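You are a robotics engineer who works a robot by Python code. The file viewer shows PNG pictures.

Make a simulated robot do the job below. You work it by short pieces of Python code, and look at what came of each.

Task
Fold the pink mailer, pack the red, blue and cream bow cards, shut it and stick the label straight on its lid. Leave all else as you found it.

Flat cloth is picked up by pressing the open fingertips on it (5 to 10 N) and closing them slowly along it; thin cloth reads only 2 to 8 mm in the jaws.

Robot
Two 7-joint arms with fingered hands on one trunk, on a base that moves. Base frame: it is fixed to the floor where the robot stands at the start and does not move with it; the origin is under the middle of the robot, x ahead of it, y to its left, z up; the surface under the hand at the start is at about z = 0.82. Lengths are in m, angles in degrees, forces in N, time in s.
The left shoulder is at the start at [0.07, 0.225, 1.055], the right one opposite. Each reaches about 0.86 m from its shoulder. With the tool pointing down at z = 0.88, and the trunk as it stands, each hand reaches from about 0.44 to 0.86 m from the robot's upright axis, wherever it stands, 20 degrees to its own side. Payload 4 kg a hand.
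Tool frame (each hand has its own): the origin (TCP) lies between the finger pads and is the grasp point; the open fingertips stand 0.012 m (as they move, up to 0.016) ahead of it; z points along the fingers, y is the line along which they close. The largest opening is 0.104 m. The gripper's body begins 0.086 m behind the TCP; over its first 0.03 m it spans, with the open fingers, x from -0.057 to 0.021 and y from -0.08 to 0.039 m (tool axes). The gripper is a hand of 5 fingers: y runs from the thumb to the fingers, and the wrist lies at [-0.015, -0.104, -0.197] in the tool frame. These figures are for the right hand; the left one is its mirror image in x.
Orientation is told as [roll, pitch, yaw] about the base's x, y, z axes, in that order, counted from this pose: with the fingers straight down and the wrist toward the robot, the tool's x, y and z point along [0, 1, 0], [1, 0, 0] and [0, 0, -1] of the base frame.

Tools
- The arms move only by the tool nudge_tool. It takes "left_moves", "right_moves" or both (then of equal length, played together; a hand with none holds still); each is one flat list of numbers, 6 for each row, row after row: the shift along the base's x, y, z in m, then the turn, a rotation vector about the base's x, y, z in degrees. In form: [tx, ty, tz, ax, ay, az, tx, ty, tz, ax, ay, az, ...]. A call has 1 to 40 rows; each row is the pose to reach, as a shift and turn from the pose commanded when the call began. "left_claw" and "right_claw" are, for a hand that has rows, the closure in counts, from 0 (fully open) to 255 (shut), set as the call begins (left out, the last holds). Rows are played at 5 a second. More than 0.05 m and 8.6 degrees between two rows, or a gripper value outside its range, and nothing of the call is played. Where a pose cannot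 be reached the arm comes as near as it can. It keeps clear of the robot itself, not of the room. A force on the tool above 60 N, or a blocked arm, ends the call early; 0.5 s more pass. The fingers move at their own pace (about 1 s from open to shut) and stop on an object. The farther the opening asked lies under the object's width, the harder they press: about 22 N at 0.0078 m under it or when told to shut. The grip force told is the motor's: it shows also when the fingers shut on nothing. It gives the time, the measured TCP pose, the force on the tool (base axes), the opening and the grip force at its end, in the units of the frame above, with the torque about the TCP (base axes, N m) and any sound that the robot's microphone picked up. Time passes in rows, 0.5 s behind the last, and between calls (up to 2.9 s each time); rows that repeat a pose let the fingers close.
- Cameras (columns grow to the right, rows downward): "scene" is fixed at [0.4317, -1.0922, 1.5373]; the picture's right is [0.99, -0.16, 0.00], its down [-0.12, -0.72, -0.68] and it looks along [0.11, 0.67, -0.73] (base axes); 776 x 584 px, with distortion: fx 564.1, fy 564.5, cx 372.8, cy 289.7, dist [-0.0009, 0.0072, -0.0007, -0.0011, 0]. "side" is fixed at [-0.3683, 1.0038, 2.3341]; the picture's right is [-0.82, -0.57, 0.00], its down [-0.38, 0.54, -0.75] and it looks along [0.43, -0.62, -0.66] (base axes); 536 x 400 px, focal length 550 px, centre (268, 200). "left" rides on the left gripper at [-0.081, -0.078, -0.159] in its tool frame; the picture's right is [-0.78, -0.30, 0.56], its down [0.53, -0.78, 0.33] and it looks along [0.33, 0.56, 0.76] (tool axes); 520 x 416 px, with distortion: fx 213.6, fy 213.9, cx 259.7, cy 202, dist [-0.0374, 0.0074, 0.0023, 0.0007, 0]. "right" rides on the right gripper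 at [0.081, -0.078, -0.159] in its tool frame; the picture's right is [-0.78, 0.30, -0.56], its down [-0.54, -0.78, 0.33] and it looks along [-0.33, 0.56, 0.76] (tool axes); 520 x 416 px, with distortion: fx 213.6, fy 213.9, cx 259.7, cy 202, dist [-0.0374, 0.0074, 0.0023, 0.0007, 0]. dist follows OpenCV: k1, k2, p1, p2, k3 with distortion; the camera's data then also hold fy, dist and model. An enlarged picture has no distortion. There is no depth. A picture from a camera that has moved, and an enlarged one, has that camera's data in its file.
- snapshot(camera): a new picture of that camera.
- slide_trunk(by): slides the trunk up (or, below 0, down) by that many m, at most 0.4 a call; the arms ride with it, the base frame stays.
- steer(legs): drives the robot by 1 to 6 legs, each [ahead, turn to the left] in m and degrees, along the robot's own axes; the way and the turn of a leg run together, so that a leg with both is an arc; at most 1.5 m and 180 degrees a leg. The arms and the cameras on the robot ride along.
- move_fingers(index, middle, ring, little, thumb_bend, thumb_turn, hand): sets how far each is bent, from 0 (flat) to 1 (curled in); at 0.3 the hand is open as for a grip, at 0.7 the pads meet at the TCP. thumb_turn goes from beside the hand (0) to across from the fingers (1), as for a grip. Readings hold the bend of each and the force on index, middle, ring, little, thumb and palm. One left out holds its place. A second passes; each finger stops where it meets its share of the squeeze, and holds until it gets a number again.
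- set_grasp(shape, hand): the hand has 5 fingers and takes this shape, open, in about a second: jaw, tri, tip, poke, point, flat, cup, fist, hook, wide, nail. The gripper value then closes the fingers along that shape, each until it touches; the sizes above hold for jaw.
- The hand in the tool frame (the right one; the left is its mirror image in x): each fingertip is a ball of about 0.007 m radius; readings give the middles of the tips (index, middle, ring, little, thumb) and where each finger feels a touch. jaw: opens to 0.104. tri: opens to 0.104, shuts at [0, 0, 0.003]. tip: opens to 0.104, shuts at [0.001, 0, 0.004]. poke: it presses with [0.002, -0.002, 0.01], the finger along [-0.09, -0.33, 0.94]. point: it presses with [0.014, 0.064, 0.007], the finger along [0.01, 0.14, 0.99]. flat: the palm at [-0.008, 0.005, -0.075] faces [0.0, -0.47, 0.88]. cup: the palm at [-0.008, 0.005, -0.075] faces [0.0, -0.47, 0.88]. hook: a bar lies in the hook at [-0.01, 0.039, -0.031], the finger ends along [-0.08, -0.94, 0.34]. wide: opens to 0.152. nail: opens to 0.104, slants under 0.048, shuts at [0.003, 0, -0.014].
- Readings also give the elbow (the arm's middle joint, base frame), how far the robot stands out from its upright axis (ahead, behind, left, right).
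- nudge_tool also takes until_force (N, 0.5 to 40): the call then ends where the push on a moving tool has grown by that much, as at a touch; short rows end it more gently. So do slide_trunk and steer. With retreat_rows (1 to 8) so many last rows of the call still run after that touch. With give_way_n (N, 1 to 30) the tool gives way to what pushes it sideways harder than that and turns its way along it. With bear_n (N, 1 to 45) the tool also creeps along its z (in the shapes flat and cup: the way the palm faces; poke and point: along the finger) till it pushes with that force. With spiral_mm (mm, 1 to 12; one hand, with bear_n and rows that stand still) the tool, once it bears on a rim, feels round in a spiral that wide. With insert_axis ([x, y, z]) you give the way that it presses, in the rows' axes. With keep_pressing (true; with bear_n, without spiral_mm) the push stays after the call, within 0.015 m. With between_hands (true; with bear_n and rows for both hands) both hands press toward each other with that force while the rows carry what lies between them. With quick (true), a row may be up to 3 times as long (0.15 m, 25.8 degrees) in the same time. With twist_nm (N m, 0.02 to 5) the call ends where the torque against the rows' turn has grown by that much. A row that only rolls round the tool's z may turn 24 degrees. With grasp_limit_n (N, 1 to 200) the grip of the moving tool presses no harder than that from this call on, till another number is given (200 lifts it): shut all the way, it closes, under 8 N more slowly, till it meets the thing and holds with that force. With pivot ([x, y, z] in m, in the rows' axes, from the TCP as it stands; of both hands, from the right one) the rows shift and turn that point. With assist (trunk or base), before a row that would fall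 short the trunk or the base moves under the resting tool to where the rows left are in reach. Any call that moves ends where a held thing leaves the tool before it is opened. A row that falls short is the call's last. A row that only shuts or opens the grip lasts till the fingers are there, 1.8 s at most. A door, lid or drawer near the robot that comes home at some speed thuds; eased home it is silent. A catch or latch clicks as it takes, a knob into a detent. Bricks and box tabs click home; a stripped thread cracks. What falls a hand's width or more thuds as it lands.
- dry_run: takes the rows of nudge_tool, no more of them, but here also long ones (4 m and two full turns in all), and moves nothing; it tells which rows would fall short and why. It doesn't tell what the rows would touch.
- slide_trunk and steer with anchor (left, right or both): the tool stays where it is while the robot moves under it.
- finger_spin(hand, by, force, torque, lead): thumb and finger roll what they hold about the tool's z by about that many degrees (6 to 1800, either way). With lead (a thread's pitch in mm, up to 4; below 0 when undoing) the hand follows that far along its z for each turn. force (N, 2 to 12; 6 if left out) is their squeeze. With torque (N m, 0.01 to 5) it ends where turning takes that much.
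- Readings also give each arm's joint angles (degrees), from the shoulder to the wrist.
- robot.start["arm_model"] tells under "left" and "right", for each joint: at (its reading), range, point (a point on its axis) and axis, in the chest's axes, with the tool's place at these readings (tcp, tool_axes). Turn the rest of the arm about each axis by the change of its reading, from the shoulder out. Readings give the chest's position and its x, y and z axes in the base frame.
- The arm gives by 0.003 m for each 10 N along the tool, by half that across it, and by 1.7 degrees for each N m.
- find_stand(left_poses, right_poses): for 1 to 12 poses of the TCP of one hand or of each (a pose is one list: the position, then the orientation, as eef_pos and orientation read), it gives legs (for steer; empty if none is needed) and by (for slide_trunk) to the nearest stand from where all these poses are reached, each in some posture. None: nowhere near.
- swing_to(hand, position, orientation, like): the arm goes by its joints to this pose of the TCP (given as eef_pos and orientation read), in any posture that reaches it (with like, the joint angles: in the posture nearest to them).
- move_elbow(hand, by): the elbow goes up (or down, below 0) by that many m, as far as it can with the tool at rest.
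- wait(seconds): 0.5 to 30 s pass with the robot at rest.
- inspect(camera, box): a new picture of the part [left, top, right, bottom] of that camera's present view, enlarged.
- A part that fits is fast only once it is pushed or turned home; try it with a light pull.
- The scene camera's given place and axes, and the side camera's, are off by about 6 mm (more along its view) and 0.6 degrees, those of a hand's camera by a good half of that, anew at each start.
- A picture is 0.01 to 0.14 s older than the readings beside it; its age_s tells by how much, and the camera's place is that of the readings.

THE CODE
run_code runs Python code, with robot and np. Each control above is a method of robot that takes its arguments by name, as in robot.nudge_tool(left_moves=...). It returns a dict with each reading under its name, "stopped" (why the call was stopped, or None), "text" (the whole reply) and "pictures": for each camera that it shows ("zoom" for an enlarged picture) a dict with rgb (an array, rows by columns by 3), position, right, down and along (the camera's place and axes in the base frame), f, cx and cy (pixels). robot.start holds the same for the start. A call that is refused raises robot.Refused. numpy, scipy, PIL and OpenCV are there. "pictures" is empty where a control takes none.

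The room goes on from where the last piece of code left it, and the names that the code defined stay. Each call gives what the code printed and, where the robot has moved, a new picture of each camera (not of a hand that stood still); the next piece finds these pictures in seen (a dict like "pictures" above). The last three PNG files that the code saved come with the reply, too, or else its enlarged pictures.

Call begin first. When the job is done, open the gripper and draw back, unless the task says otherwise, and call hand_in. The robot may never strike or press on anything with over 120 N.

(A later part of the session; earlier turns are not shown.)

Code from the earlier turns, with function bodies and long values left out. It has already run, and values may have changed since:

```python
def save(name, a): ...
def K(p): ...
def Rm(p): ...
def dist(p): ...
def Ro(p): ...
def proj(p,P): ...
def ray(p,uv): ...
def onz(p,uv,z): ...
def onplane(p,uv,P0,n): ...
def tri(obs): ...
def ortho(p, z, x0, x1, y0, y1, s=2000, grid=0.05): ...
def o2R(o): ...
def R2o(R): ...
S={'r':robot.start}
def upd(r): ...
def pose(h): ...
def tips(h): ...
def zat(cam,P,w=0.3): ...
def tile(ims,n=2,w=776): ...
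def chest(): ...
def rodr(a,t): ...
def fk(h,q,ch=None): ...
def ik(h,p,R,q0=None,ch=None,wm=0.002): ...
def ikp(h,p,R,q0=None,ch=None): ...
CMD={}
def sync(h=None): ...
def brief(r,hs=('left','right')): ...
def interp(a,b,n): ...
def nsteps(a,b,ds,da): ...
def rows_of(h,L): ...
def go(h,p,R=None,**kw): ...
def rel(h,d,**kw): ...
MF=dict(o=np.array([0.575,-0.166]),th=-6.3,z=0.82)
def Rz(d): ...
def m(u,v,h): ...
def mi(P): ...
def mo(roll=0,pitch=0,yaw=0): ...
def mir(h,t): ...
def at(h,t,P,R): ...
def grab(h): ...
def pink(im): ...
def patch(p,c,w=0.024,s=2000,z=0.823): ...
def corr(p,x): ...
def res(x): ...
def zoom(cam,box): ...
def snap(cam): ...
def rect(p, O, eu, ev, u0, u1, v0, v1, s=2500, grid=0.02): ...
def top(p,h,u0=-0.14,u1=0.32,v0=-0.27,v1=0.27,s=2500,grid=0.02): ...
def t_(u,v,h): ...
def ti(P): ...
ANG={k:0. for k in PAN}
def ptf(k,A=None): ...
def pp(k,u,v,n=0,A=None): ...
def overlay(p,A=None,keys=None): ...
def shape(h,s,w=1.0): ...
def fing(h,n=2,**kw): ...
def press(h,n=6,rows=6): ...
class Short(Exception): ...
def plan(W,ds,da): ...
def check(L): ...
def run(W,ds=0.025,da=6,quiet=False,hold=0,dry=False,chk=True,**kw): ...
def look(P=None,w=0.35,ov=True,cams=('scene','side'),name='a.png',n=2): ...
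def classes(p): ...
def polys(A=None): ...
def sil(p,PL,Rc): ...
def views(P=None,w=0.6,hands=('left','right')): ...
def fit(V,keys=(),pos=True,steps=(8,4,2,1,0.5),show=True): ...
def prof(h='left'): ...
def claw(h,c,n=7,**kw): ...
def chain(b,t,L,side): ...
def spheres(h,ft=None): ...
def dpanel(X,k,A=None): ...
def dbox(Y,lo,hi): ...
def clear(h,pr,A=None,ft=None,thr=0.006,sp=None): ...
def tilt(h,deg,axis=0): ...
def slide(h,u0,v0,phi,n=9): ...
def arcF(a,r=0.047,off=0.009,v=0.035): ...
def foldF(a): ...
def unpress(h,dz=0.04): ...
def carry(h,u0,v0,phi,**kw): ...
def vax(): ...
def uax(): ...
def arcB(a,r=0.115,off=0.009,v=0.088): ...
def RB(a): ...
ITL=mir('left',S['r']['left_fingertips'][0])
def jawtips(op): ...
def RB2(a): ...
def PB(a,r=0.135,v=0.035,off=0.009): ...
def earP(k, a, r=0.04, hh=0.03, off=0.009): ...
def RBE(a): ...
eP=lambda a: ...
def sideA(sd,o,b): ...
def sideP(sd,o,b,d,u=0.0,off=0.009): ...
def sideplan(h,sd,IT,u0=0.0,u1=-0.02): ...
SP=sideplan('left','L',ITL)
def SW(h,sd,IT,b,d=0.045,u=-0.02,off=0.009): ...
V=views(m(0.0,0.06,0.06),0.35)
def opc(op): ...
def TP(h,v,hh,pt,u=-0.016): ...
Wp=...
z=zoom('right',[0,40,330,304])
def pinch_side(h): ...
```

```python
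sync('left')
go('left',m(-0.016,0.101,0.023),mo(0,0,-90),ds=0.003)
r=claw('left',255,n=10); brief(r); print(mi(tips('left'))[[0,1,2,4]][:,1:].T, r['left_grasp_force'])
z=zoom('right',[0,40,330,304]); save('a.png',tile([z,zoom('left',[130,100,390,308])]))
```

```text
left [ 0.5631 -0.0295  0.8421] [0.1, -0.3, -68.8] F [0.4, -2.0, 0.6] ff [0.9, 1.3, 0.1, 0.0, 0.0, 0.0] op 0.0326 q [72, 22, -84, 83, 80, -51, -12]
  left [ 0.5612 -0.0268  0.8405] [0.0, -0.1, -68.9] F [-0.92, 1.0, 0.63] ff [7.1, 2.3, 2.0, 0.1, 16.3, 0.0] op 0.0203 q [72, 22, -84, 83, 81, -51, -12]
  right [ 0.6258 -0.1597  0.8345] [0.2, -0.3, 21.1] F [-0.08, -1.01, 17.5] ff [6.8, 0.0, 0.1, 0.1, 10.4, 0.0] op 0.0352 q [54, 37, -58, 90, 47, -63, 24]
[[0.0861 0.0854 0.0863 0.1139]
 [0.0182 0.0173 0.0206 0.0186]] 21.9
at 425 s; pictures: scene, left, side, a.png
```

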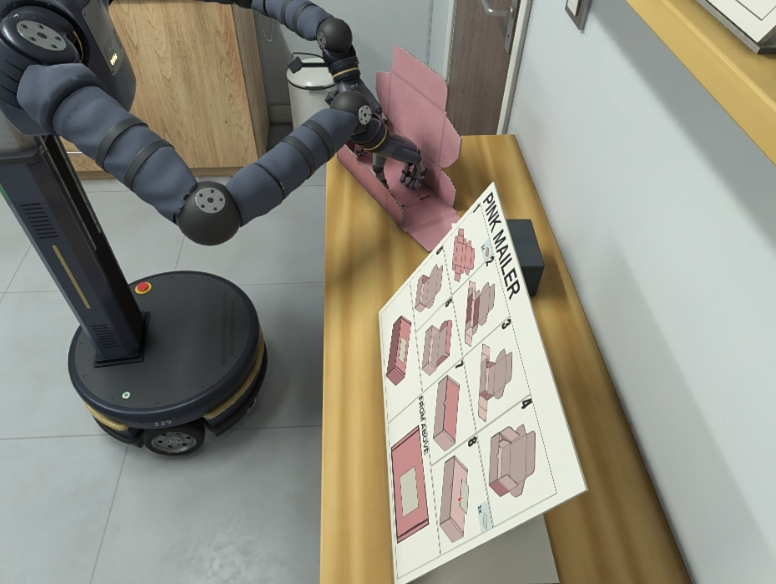

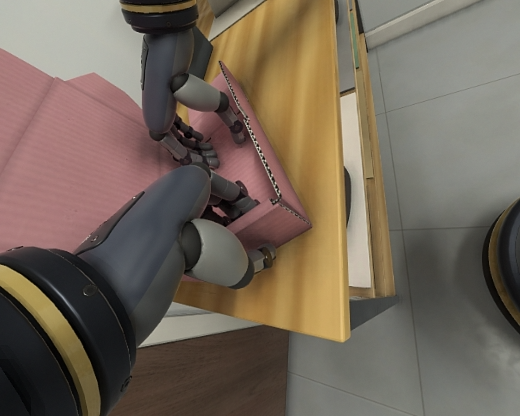

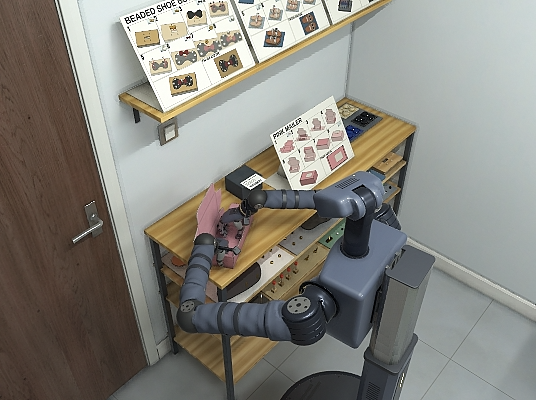

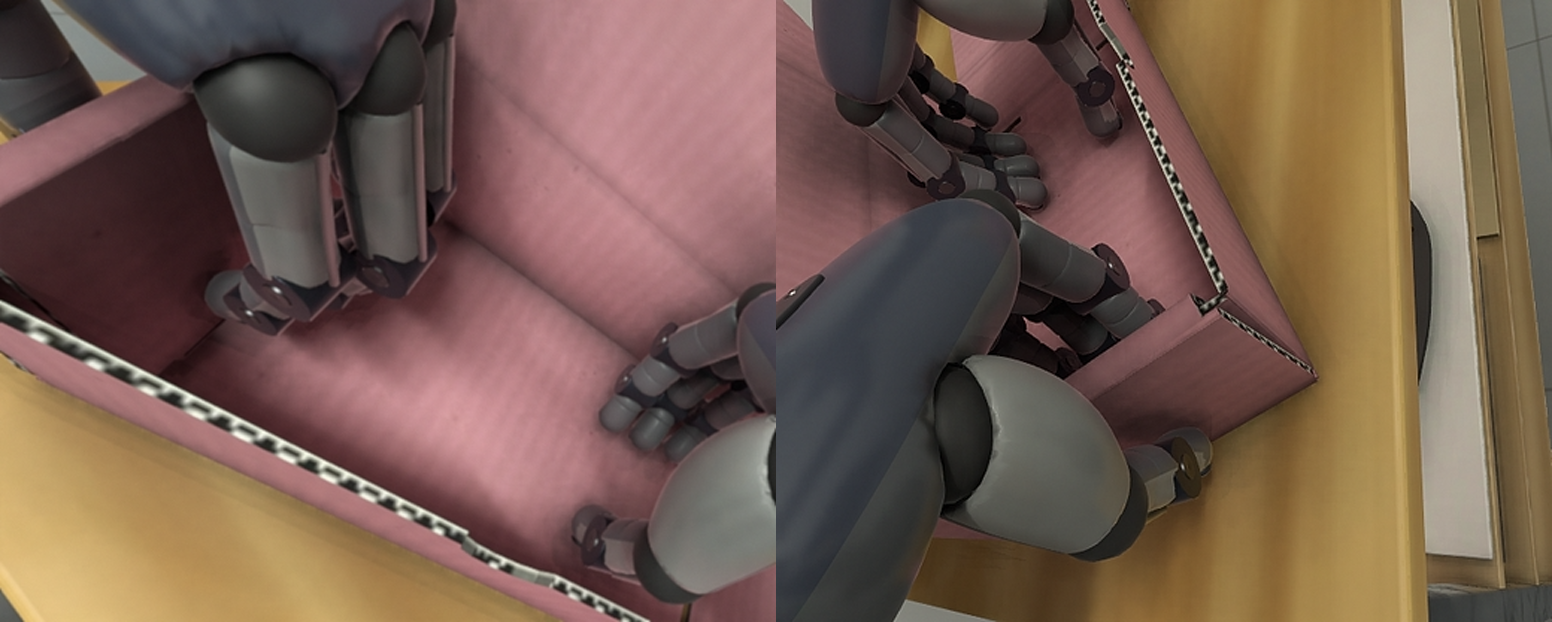

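```python
def gap(h):
    ft=np.array(S['r'][h+'_fingertips']); return (ft[:3,1]-ft[4,1]).round(4)
for i in range(2):
    r=upd(robot.wait(seconds=1.5)); print(gap('left'),r['left_finger forces'],r['left_mean force'],[l for l in r['text'].split('\n') if 'click' in l.lower()])
print(r['text'])
```

```text
[0.0268 0.0275 0.0253] [6.4, 2.1, 1.8, 0.0, 16.3, 0.0] [-3.02, 4.52, 0.03] []
[0.0256 0.0267 0.0258] [5.9, 1.6, 1.7, 0.1, 15.7, 0.1] [-3.29, 5.4, -0.02] []
t: 428.1
left_eef_pos: [0.5623, -0.0255, 0.8402]
left_orientation: [0.0, 0.0, -68.9]
left_wrist_force: [-3.3, 5.4, 0.4]
left_mean force: [-3.29, 5.4, -0.02]
left_torque: [-0.02, 0.0, -0.05]
left_opening: 0.019
left_grasp_force: 22.5
left_shape: jaw
left_bend: [0.64, 0.63, 0.64, 0.63, 0.66, 1.0]
left_finger forces: [5.9, 1.6, 1.7, 0.1, 15.7, 0.1]
left_fingertips: [[-0.0057, 0.0157, 0.0034], [0.0101, 0.0168, 0.0029], [0.0274, 0.0159, -0.0002], [0.0427, 0.0174, -0.0121], [-0.0007, -0.0099, 0.0005]]
left_touch: [[-0.0064, 0.0131, 0.0029], [0.0107, 0.012, 0.0035], [0.0275, 0.0109, 0.0008], -, [-0.0013, -0.0053, 0.0014]]
left_joint angles: [71.8, 22.5, -83.6, 82.8, 80.5, -50.9, -11.8]
left_elbow: [0.3665, 0.3317, 1.0598]
right_eef_pos: [0.6258, -0.1597, 0.8345]
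right_orientation: [0.2, -0.3, 21.1]
right_wrist_force: [-0.1, -1.9, 16.6]
right_mean force: [0.01, -1.57, 17.39]
right_still pressing with: 18
right_torque: [0.06, 0.17, -0.02]
right_opening: 0.0352
right_grasp_force: 1.8
right_shape: jaw
right_bend: [0.58, 0.57, 0.56, 0.57, 0.56, 1.0]
right_finger forces: [7.0, 0.0, 0.1, 0.0, 10.2, 0.0]
right_fingertips: [[0.0061, 0.0228, 0.0044], [-0.0107, 0.0236, 0.0038], [-0.0278, 0.025, 0.0007], [-0.0415, 0.0275, -0.0117], [-0.0009, -0.0232, 0.0026]]
right_touch: [[0.01, 0.0242, 0.0121], -, -, -, [0.003, -0.0263, 0.0109]]
right_joint angles: [53.6, 37.1, -57.6, 90.1, 47.0, -62.9, 24.5]
right_elbow: [0.2951, -0.4091, 1.0004]
trunk travel left (down, up): [-0.648, 0.292]
robot x, y, heading: [-0.0017, 0.0013, 0.2]
stands out: [0.691, 0.27, 0.404, 0.49]
chest position: [-0.003, 0.0006, 1.1536]
chest axes: [[1.0, 0.0001, 0.0025], [-0.0001, 1.0, -0.0011], [-0.0025, 0.0011, 1.0]]
at 428 s; pictures: scene, side
```

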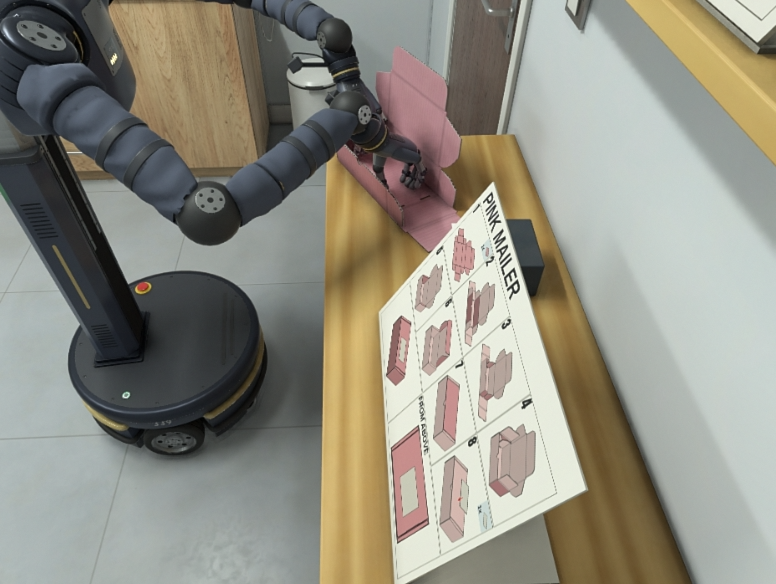

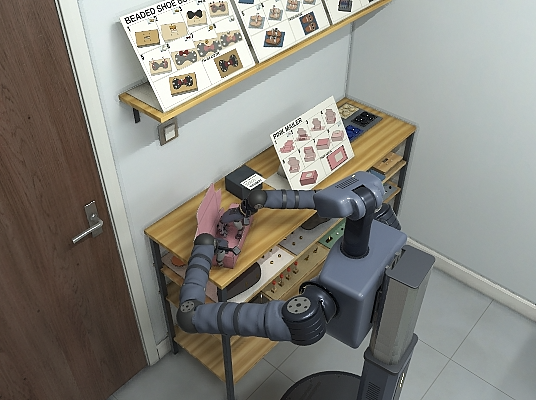

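```python
def snd(r): return [l for l in r['text'].split('\n') if not l.startswith(('left_','right_','t:','trunk','robot x','stands','chest','at '))]
sync('left')
for i in range(4):
    r=go('left',CMD['left'][0]+vax()*0.002+[0,0,0.0005],None,hold=4,quiet=True)
    print(gap('left'),r['left_finger forces'],Rz(MF['th']).T@r['left_mean force'],mi(tips('left'))[[0,4],1],snd(r))
    if gap('left')[0]<0.021: break
z=zoom('right',[0,40,330,304]); save('a.png',tile([z,zoom('left',[130,100,390,308])]))
```

```text
[0.0191 0.0199 0.0205] [6.7, 2.7, 0.4, 0.0, 16.6, 0.0] [-0.8416  6.4022 -0.07  ] [0.0946 0.1137] ["left joints allow a turn about the tool's z of: [80.0, -170.0]"]
at 430 s; pictures: scene, left, side, a.png
```

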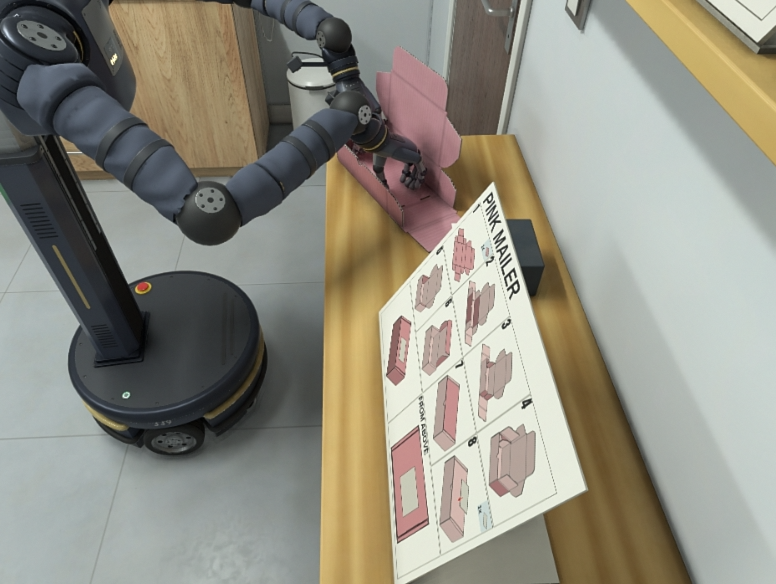

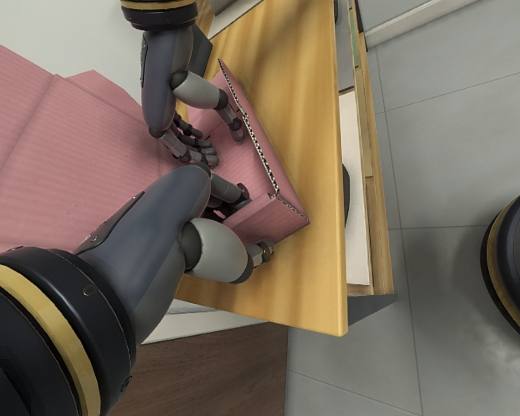

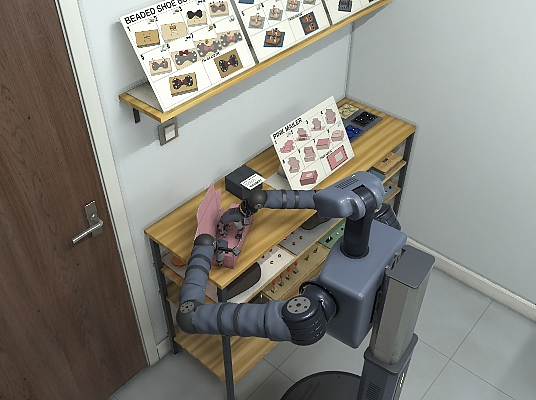

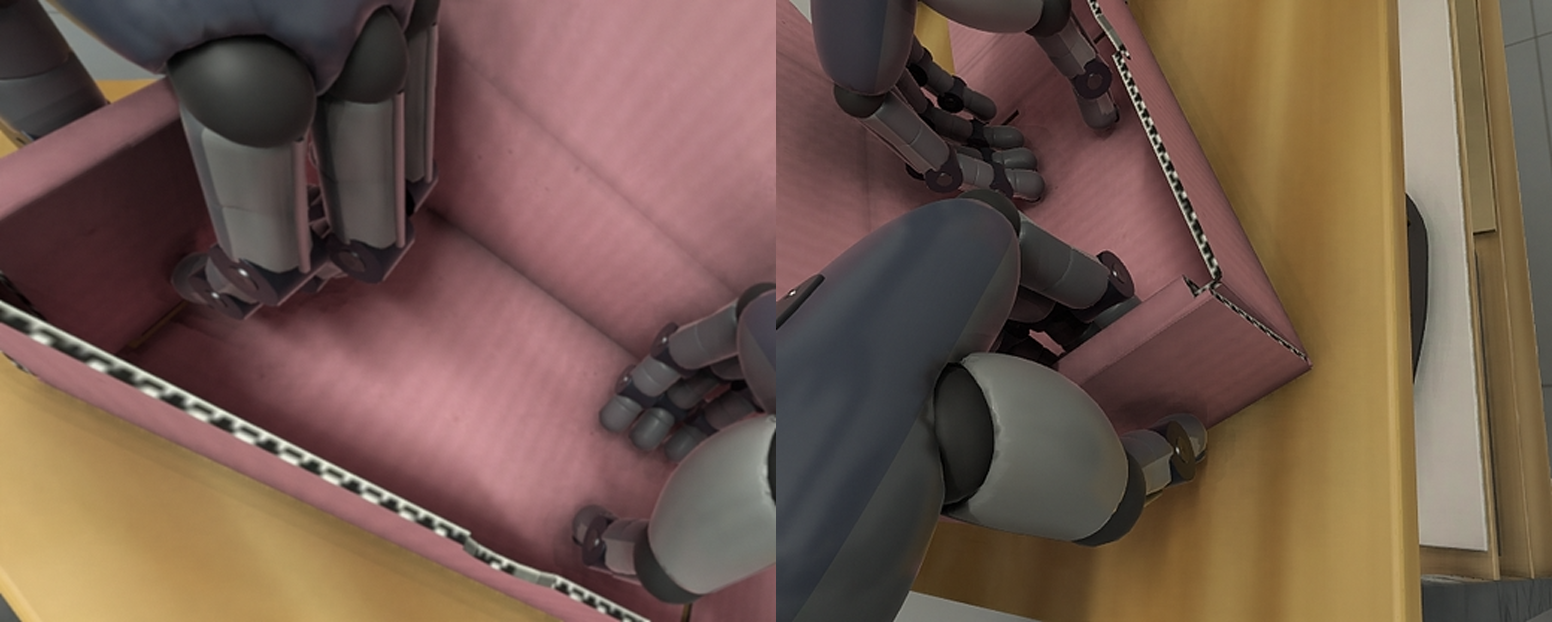

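```python
r=claw('left',opc(0.04),n=7); brief(r,['left']); print(snd(r))
sync('left')
r=go('left',CMD['left'][0]+[0,0,0.09],None,ds=0.015,hold=3); print(snd(r))
ANG.update(sideA('L',90,180))
z=zoom('right',[0,40,260,248]); save('a.png',tile([z,overlay(z),zoom('left',[130,100,390,308]),zat('side',m(0,0.1,0.03),0.25)]))
```

```text
>> heard: click, click
  left [ 0.5602 -0.0225  0.84  ] [0.2, 0.1, -68.9] F [-0.47, 0.07, 0.09] ff [0.0, 0.0, 0.0, 0.0, 0.0, 0.0] op 0.0397 q [72, 23, -84, 84, 80, -51, -12]
["left joints allow a turn about the tool's z of: [80.0, -170.0]", 'heard: click, click']
  off left 0.0055 0.0
  left [ 0.5611 -0.027   0.9331] [0.2, 0.1, -68.9] F [-0.17, 0.07, 0.08] ff [0.0, 0.0, 0.0, 0.0, 0.0, 0.0] op 0.0397 q [79, 23, -79, 87, 85, -59, -8]
["left joints allow a turn about the tool's z of: [90.0, -180.0]"]
at 435 s; pictures: scene, left, side, a.png
```

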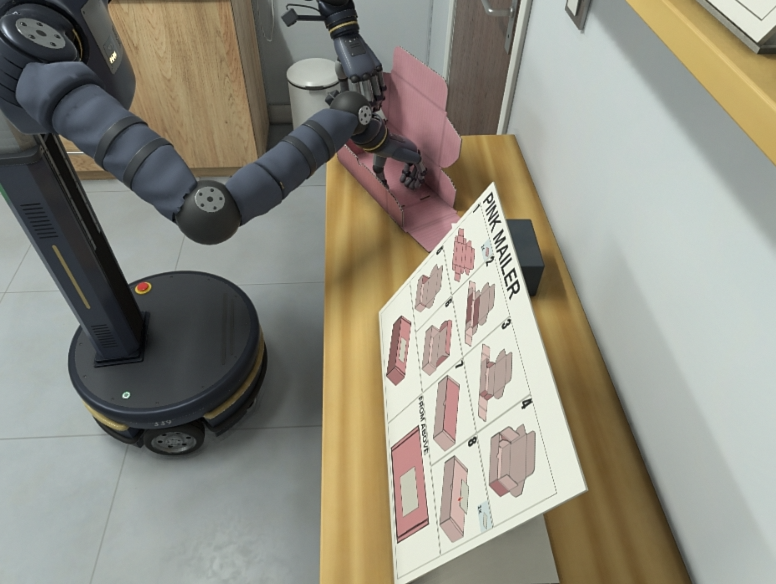

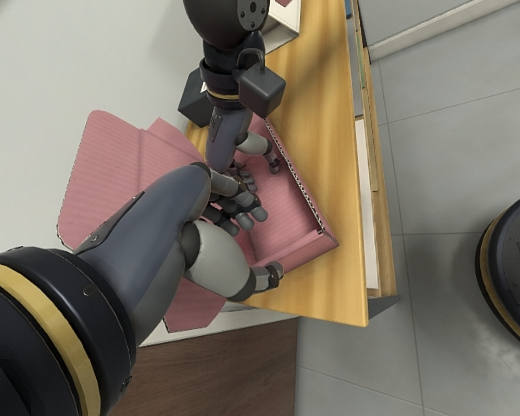

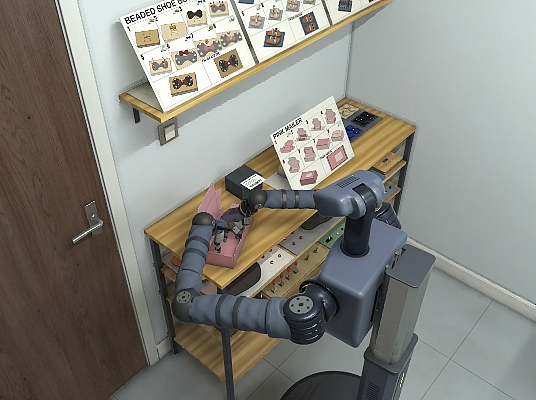

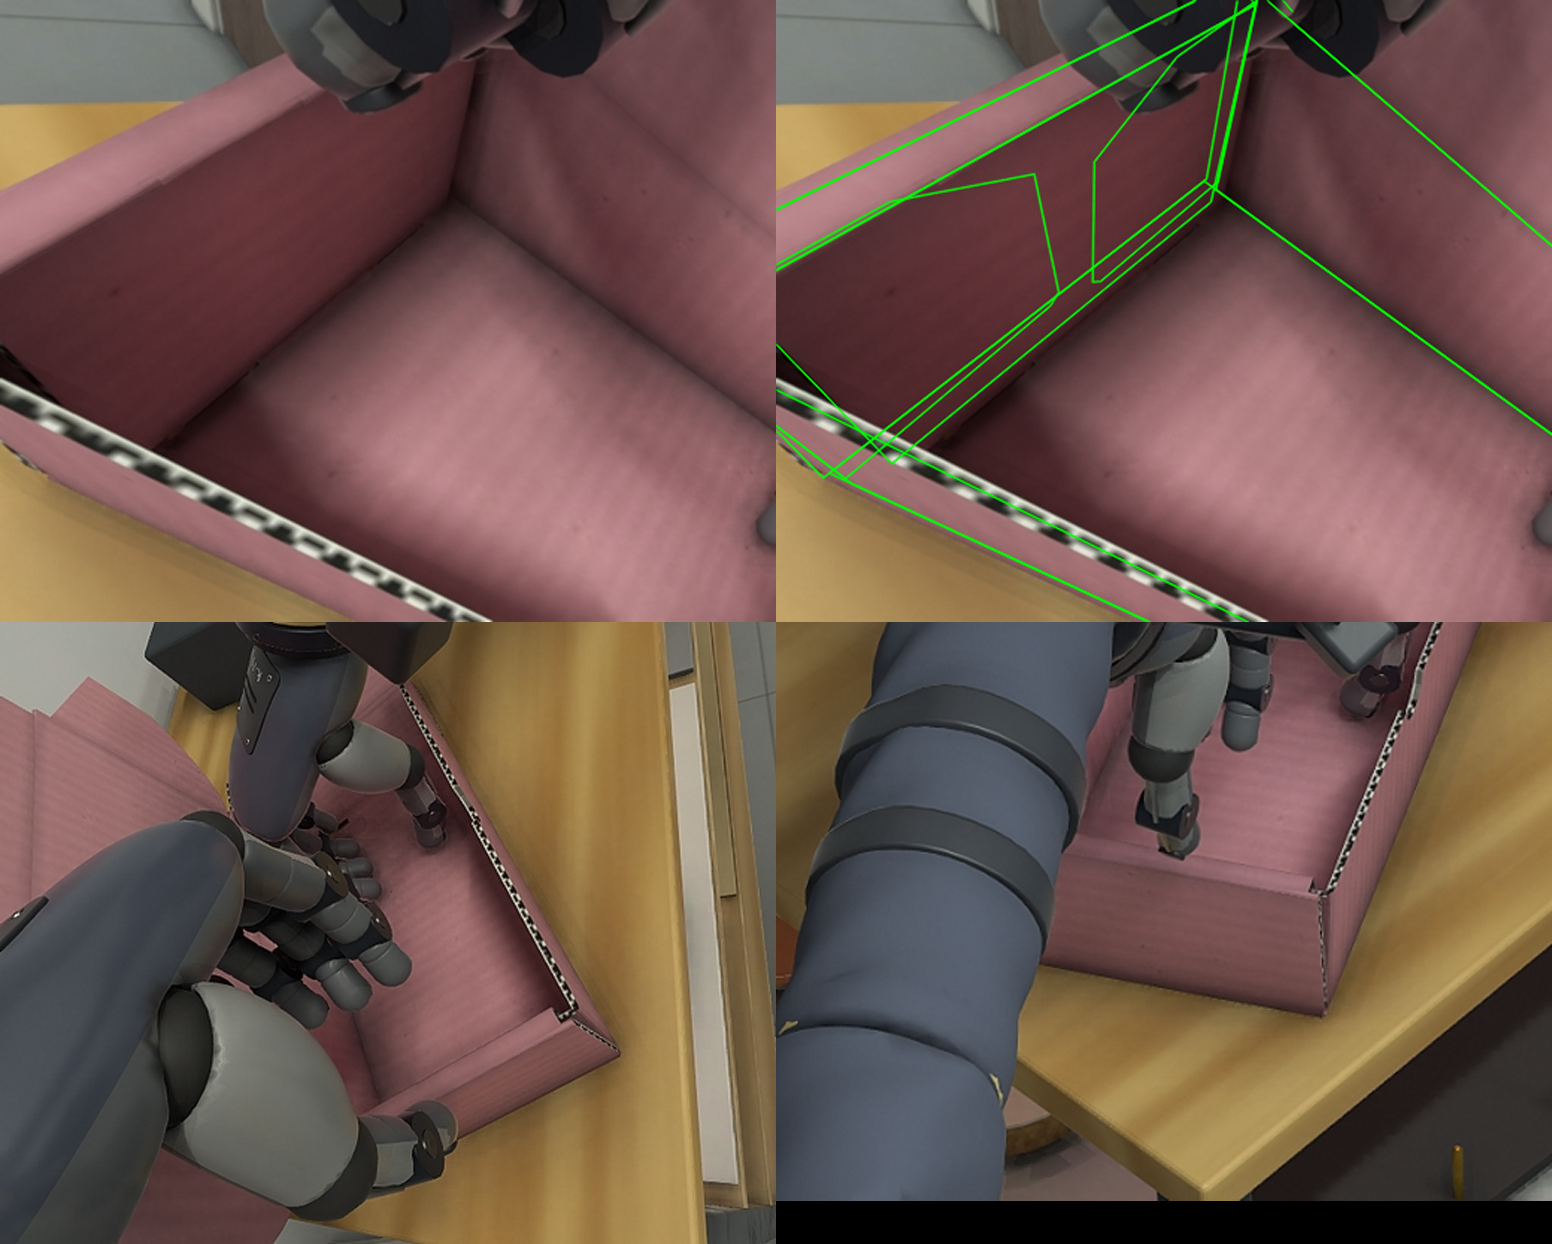

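```python
run({'left':[(m(-0.06,0.16,0.14),mo(0,0,-80)),([0.44,0.17,0.97],o2R([0,0,-30]))]},quiet=True)
unpress('right',0.075)
V=views(m(0.0,0.0,0.08),0.6); fit(V,['B'],steps=(2,1,0.5))
go('right',m(-0.0605,0.0,0.10),mo(0,0,3),quiet=True,right_claw=150)
go('right',m(-0.0605,0.0,0.036),mo(0,0,3),ds=0.012,hold=2,quiet=True)
r=claw('right',255,n=10,grasp_limit_n=16); brief(r,['right'])
V=views(m(0.0,0.0,0.08),0.6); fit(V,['B'],steps=(2,1,0.5))
```

```text
pose [ 0.6148 -0.1174] 21.3 table uv [0.0374 0.0554] {'F': 86, 'B': 88, 'eFL': 90, 'eBL': 92, 'oL': 90, 'sL': 90, 'iL': 90}
  right [ 0.5585 -0.1382  0.8561] [-0.1, -0.1, 24.4] F [-0.09, -0.09, 0.01] ff [9.4, 1.2, 3.6, 0.0, 14.0, 0.0] op 0.0 q [50, 42, -57, 107, 45, -70, 31]
pose [ 0.6113 -0.1144] 20.5 table uv [0.0336 0.058 ] {'F': 86, 'B': 88, 'eFL': 90, 'eBL': 92, 'oL': 90, 'sL': 90, 'iL': 90}
at 446 s; pictures: scene, right, left, side, a.png
```

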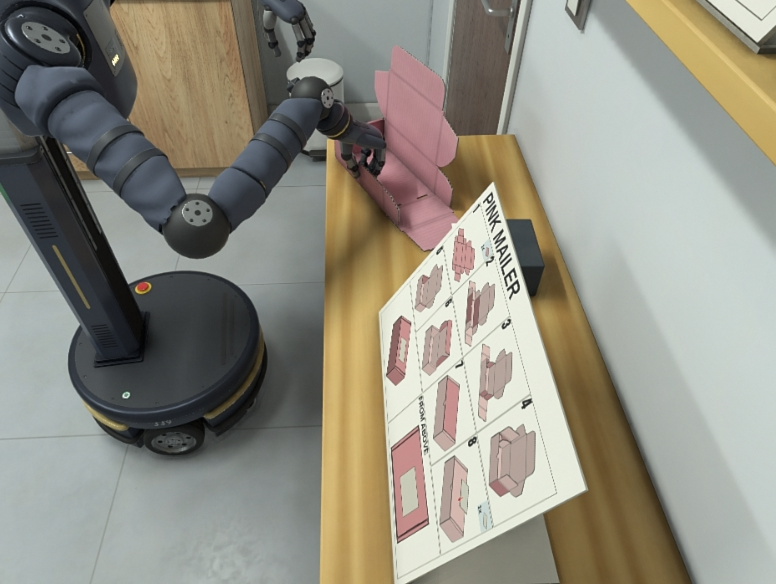

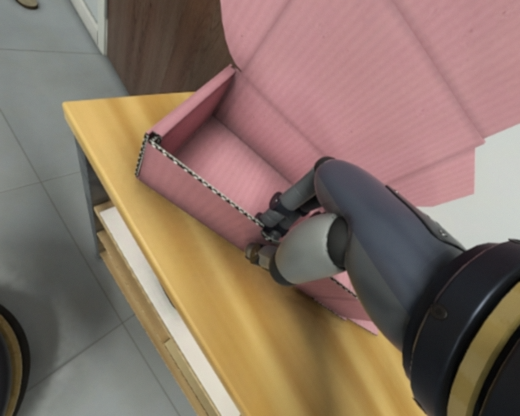

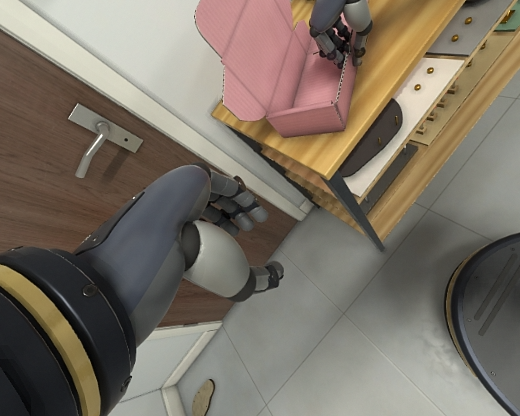

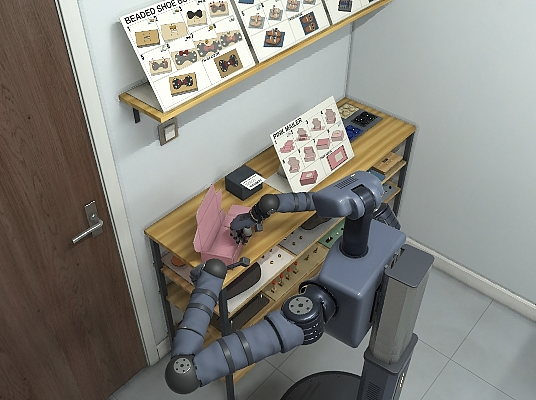

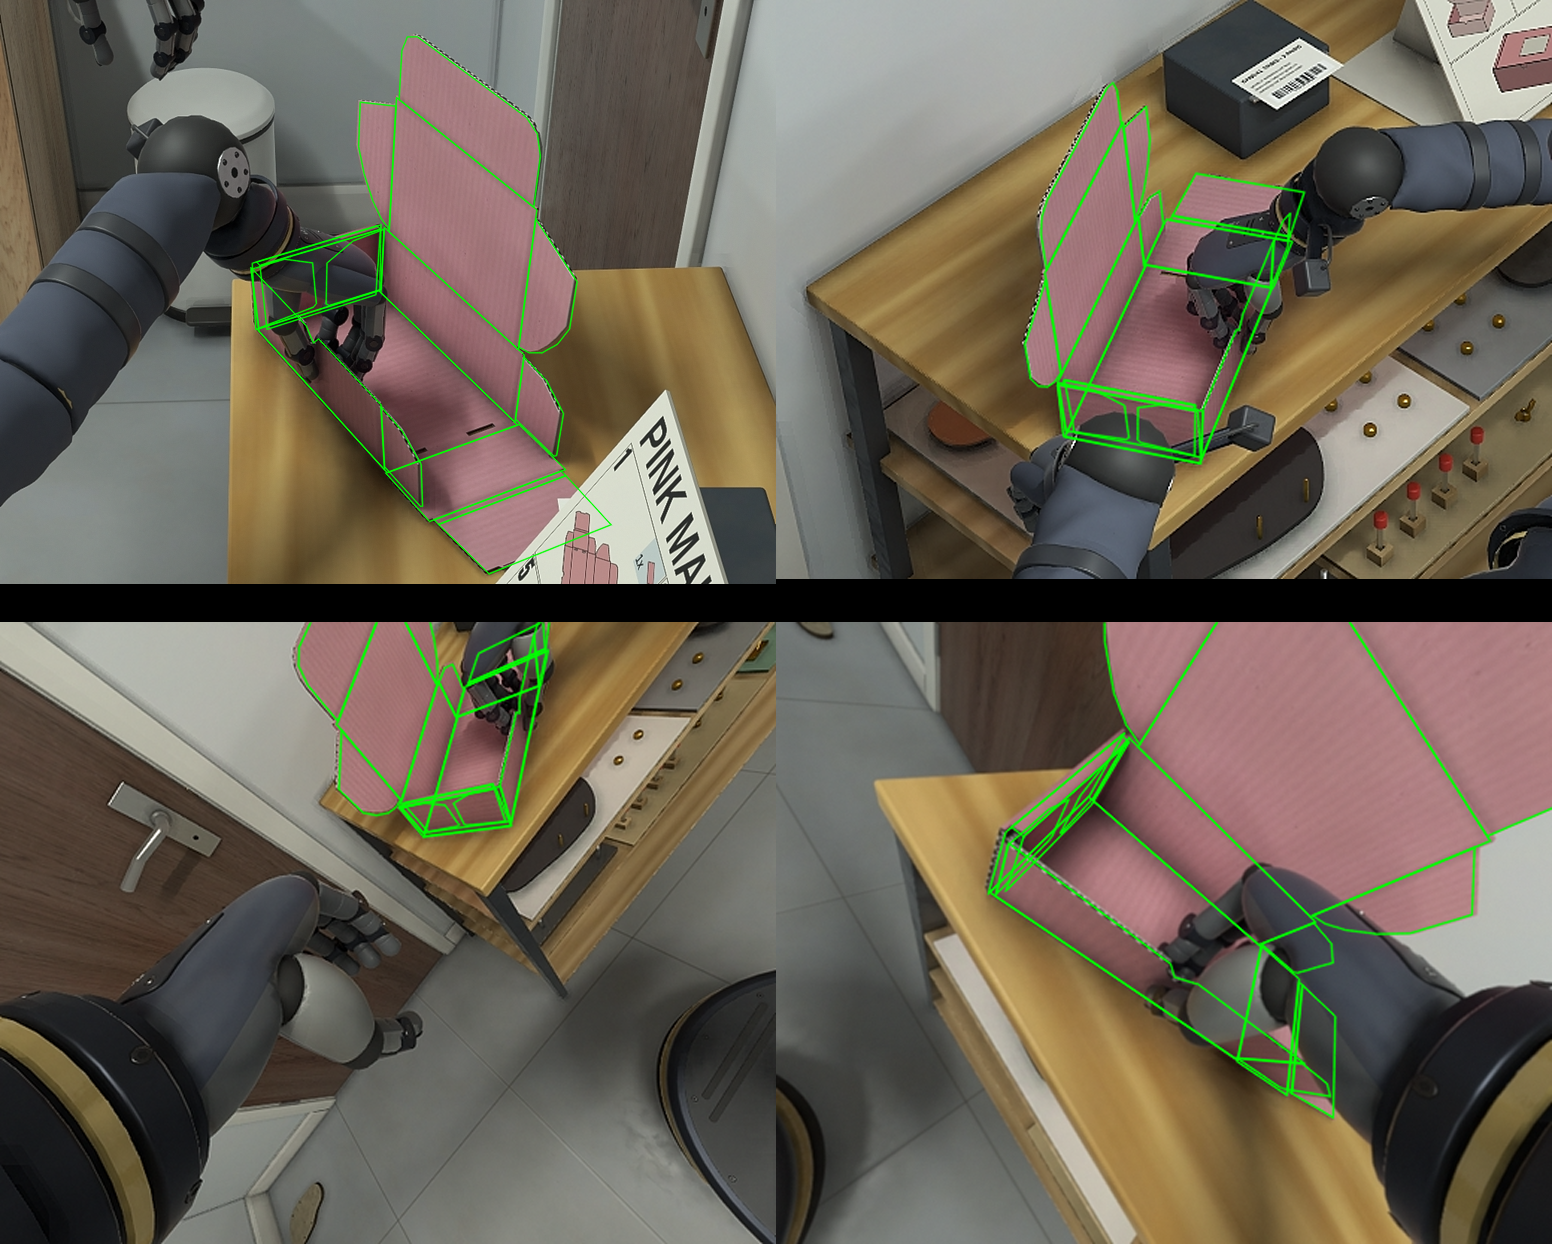

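```python
go('left',[0.46,0.30,0.98],o2R([0,0,-20]),quiet=True)
carry('right',0.02,0.05,0,quiet=True)
carry('right',-0.003,0.05,-31)
V=views(m(0.0,0.0,0.08),0.6); fit(V,['B'],steps=(4,2,1,0.5))
```

```text
right [ 0.5251 -0.0853  0.8543] [-0.1, -0.1, -33.5] F [0.16, 0.02, 0.29] ff [9.0, 2.2, 2.2, 0.1, 13.6, 0.1] op 0.0 q [50, 18, -61, 106, 15, -115, 89]
pose [ 0.5755 -0.1143] -34.7 table uv [-0.0019  0.0541] {'F': 86, 'B': 88, 'eFL': 90, 'eBL': 92, 'oL': 90, 'sL': 90, 'iL': 90}
at 455 s; pictures: scene, right, left, side, a.png
```

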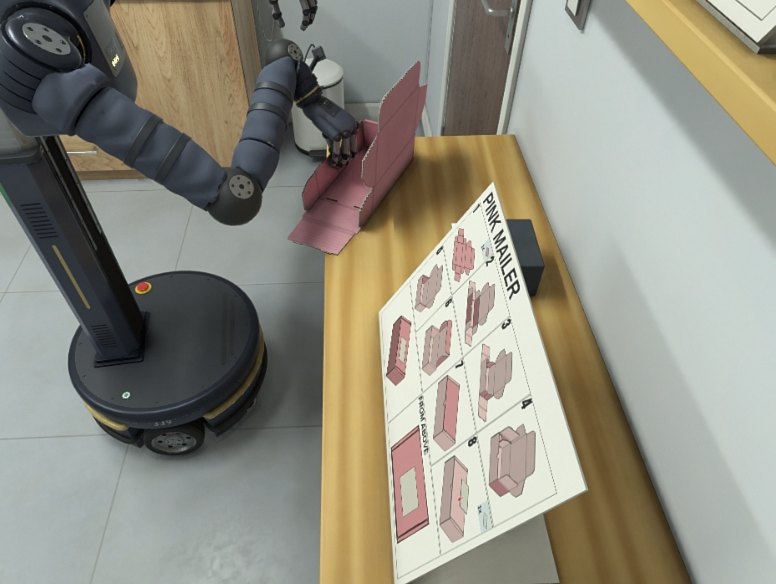

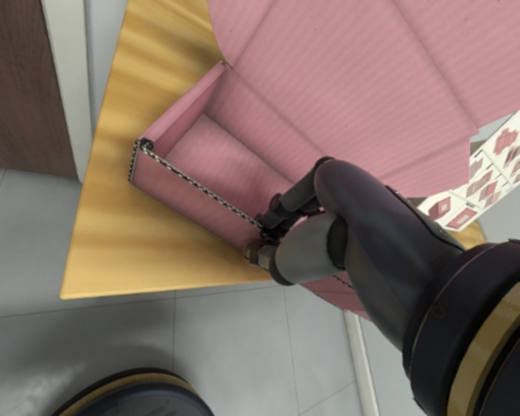

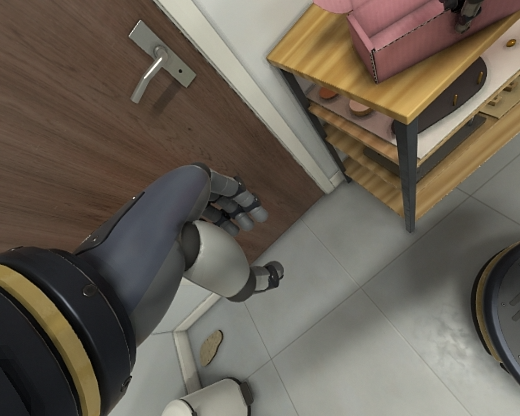

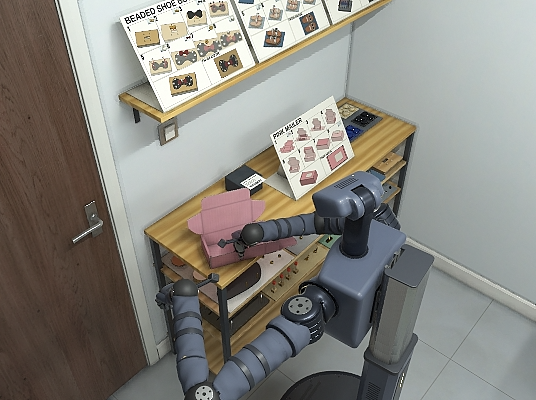

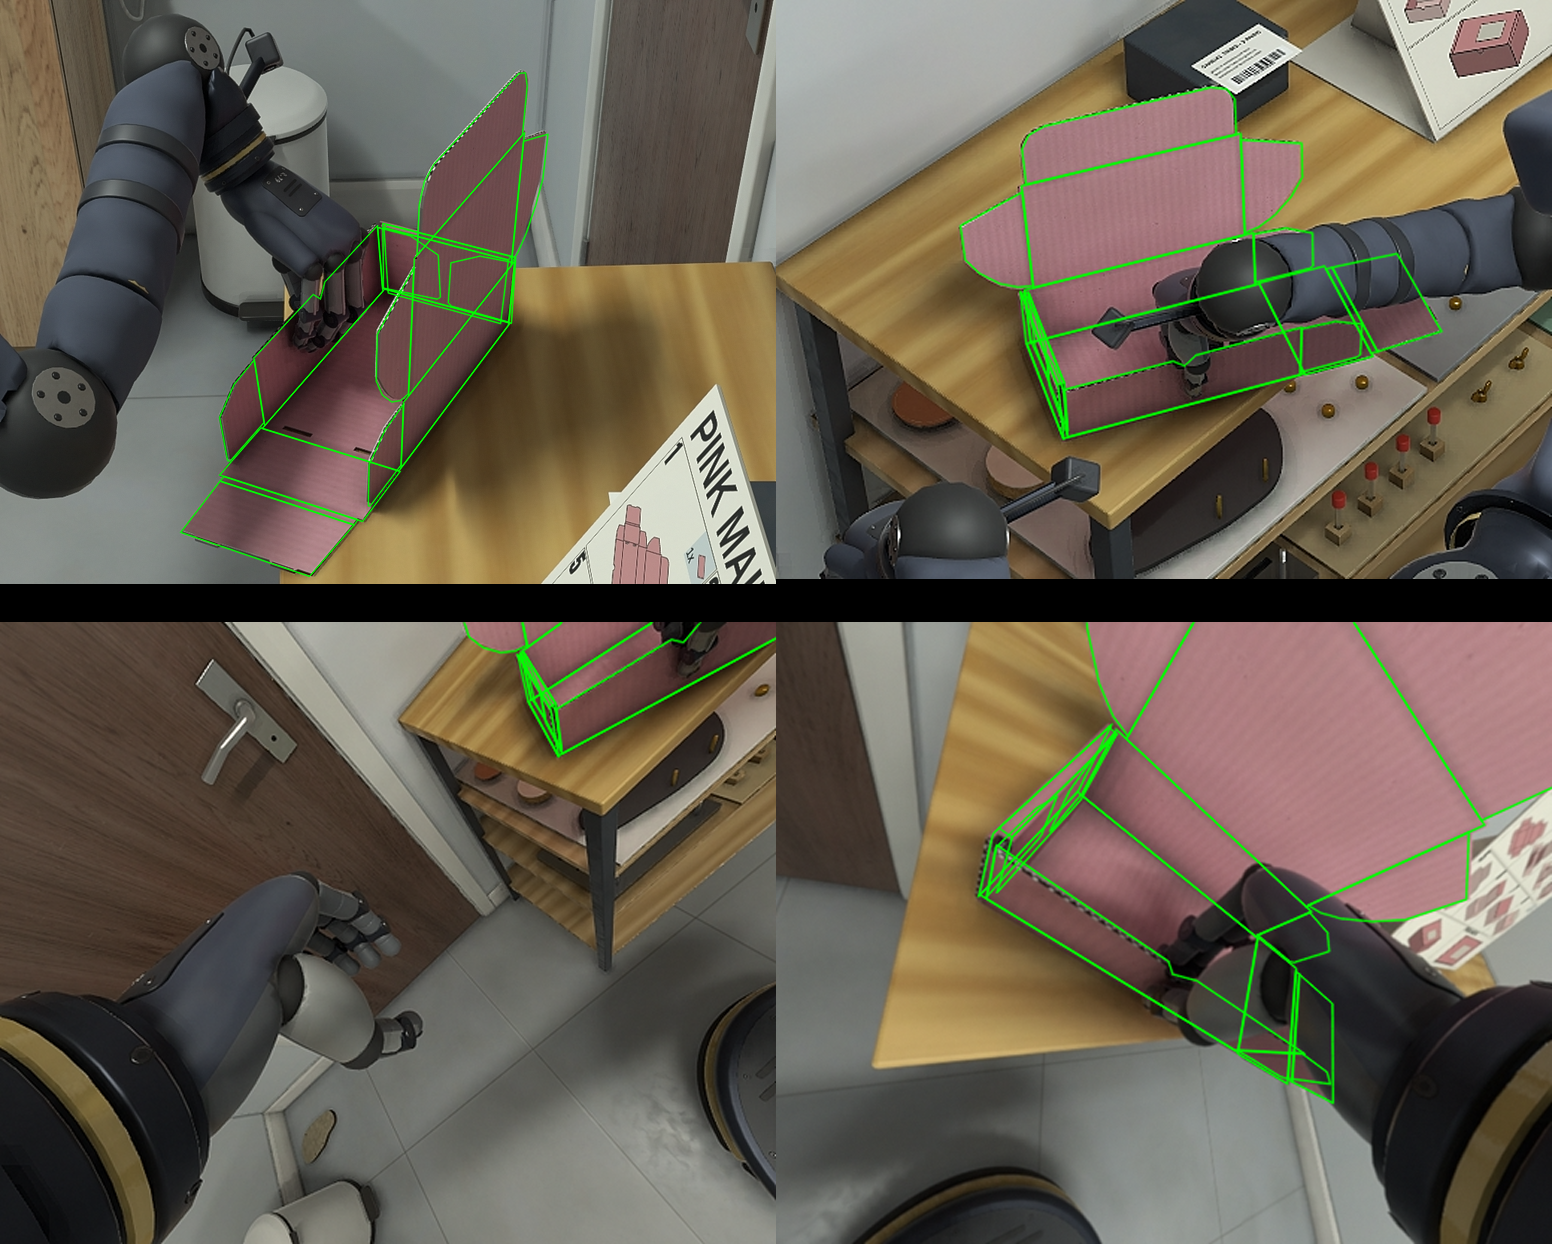

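```python
claw('right',150,n=5)
rel('right',[0,0,0.08],quiet=True)
run({'right':[(m(-0.09,-0.12,0.14),mo(0,0,35)),(m(-0.04,-0.27,0.11),mo(0,0,85))]},quiet=True)
def mkpoint(h):
    shape(h,'flat',0.5); fing(h,3,index=0,middle=1,ring=1,little=1); r=fing(h,3,thumb_bend=0.85,thumb_turn=1); print(r[h+'_fingertips']); return mir(h,r[h+'_fingertips'][0])
ITR=mkpoint('right')
V=views(m(0.0,0.0,0.08),0.6); fit(V,['B'],steps=(2,1,0.5))
run({'left':[(m(-0.10,0.12,0.14),mo(0,0,5)),(m(-0.008,-0.022,0.11),mo(0,-0.3,0))]},quiet=True,left_claw=135)
go('left',m(-0.008,-0.022,0.024),mo(0,-0.3,0),quiet=True,ds=0.012,hold=2)
go('left',m(-0.011,-0.022,0.0185),mo(0,-0.3,0),quiet=True,hold=1)
rel('left',[0,0,-0.012],ds=0.002,until_force=2.0,quiet=True); press('left',22,8); print(mi(tips('left')))
V=views(m(0.0,0.0,0.08),0.6); fit(V,['B'],steps=(2,1,0.5))
```

```text
[[0.0122, 0.0958, -0.0252], [-0.0095, -0.012, -0.0515], [-0.0241, -0.019, -0.0515], [-0.0433, -0.0152, -0.0625], [0.0061, 0.0196, -0.0128]]
pose [ 0.5745 -0.1123] -34.3 table uv [-0.0032  0.056 ] {'F': 86, 'B': 88, 'eFL': 90, 'eBL': 92, 'oL': 90, 'sL': 90, 'iL': 90}
  off left 0.004 0.5
  off left 0.0038 0.3
STOPPED: stopped in row 5 (left hand): the force on the tool changed by as much as was asked; the commanded pose now lies on the row's line, as far along as the tool got
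  left [ 0.5527 -0.1233  0.8345] [-0.4, -0.1, -34.3] F [0.6, -0.5, -0.1] ff [0.1, 0.4, 0.1, 0.0, 0.1, 0.0] op 0.0489 q [73, 7, -90, 83, 46, -60, 51]
  left [ 0.5533 -0.1248  0.8346] [-0.4, -0.1, -34.5] F [0.98, 0.96, 18.39] ff [0.1, 4.6, 0.0, 0.0, 17.6, 0.0] op 0.0491 q [73, 7, -89, 83, 46, -60, 50]
[[ 0.0202 -0.0286  0.0099]
 [ 0.0206 -0.0113  0.0108]
 [ 0.0226  0.0055  0.0136]
 [ 0.0245  0.0199  0.0267]
 [-0.0431 -0.0227  0.0113]]
pose [ 0.5705 -0.1093] -34.5 table uv [-0.0075  0.0586] {'F': 86, 'B': 87, 'eFL': 90, 'eBL': 92, 'oL': 90, 'sL': 90, 'iL': 90}
at 482 s; pictures: scene, right, left, side, a.png
```

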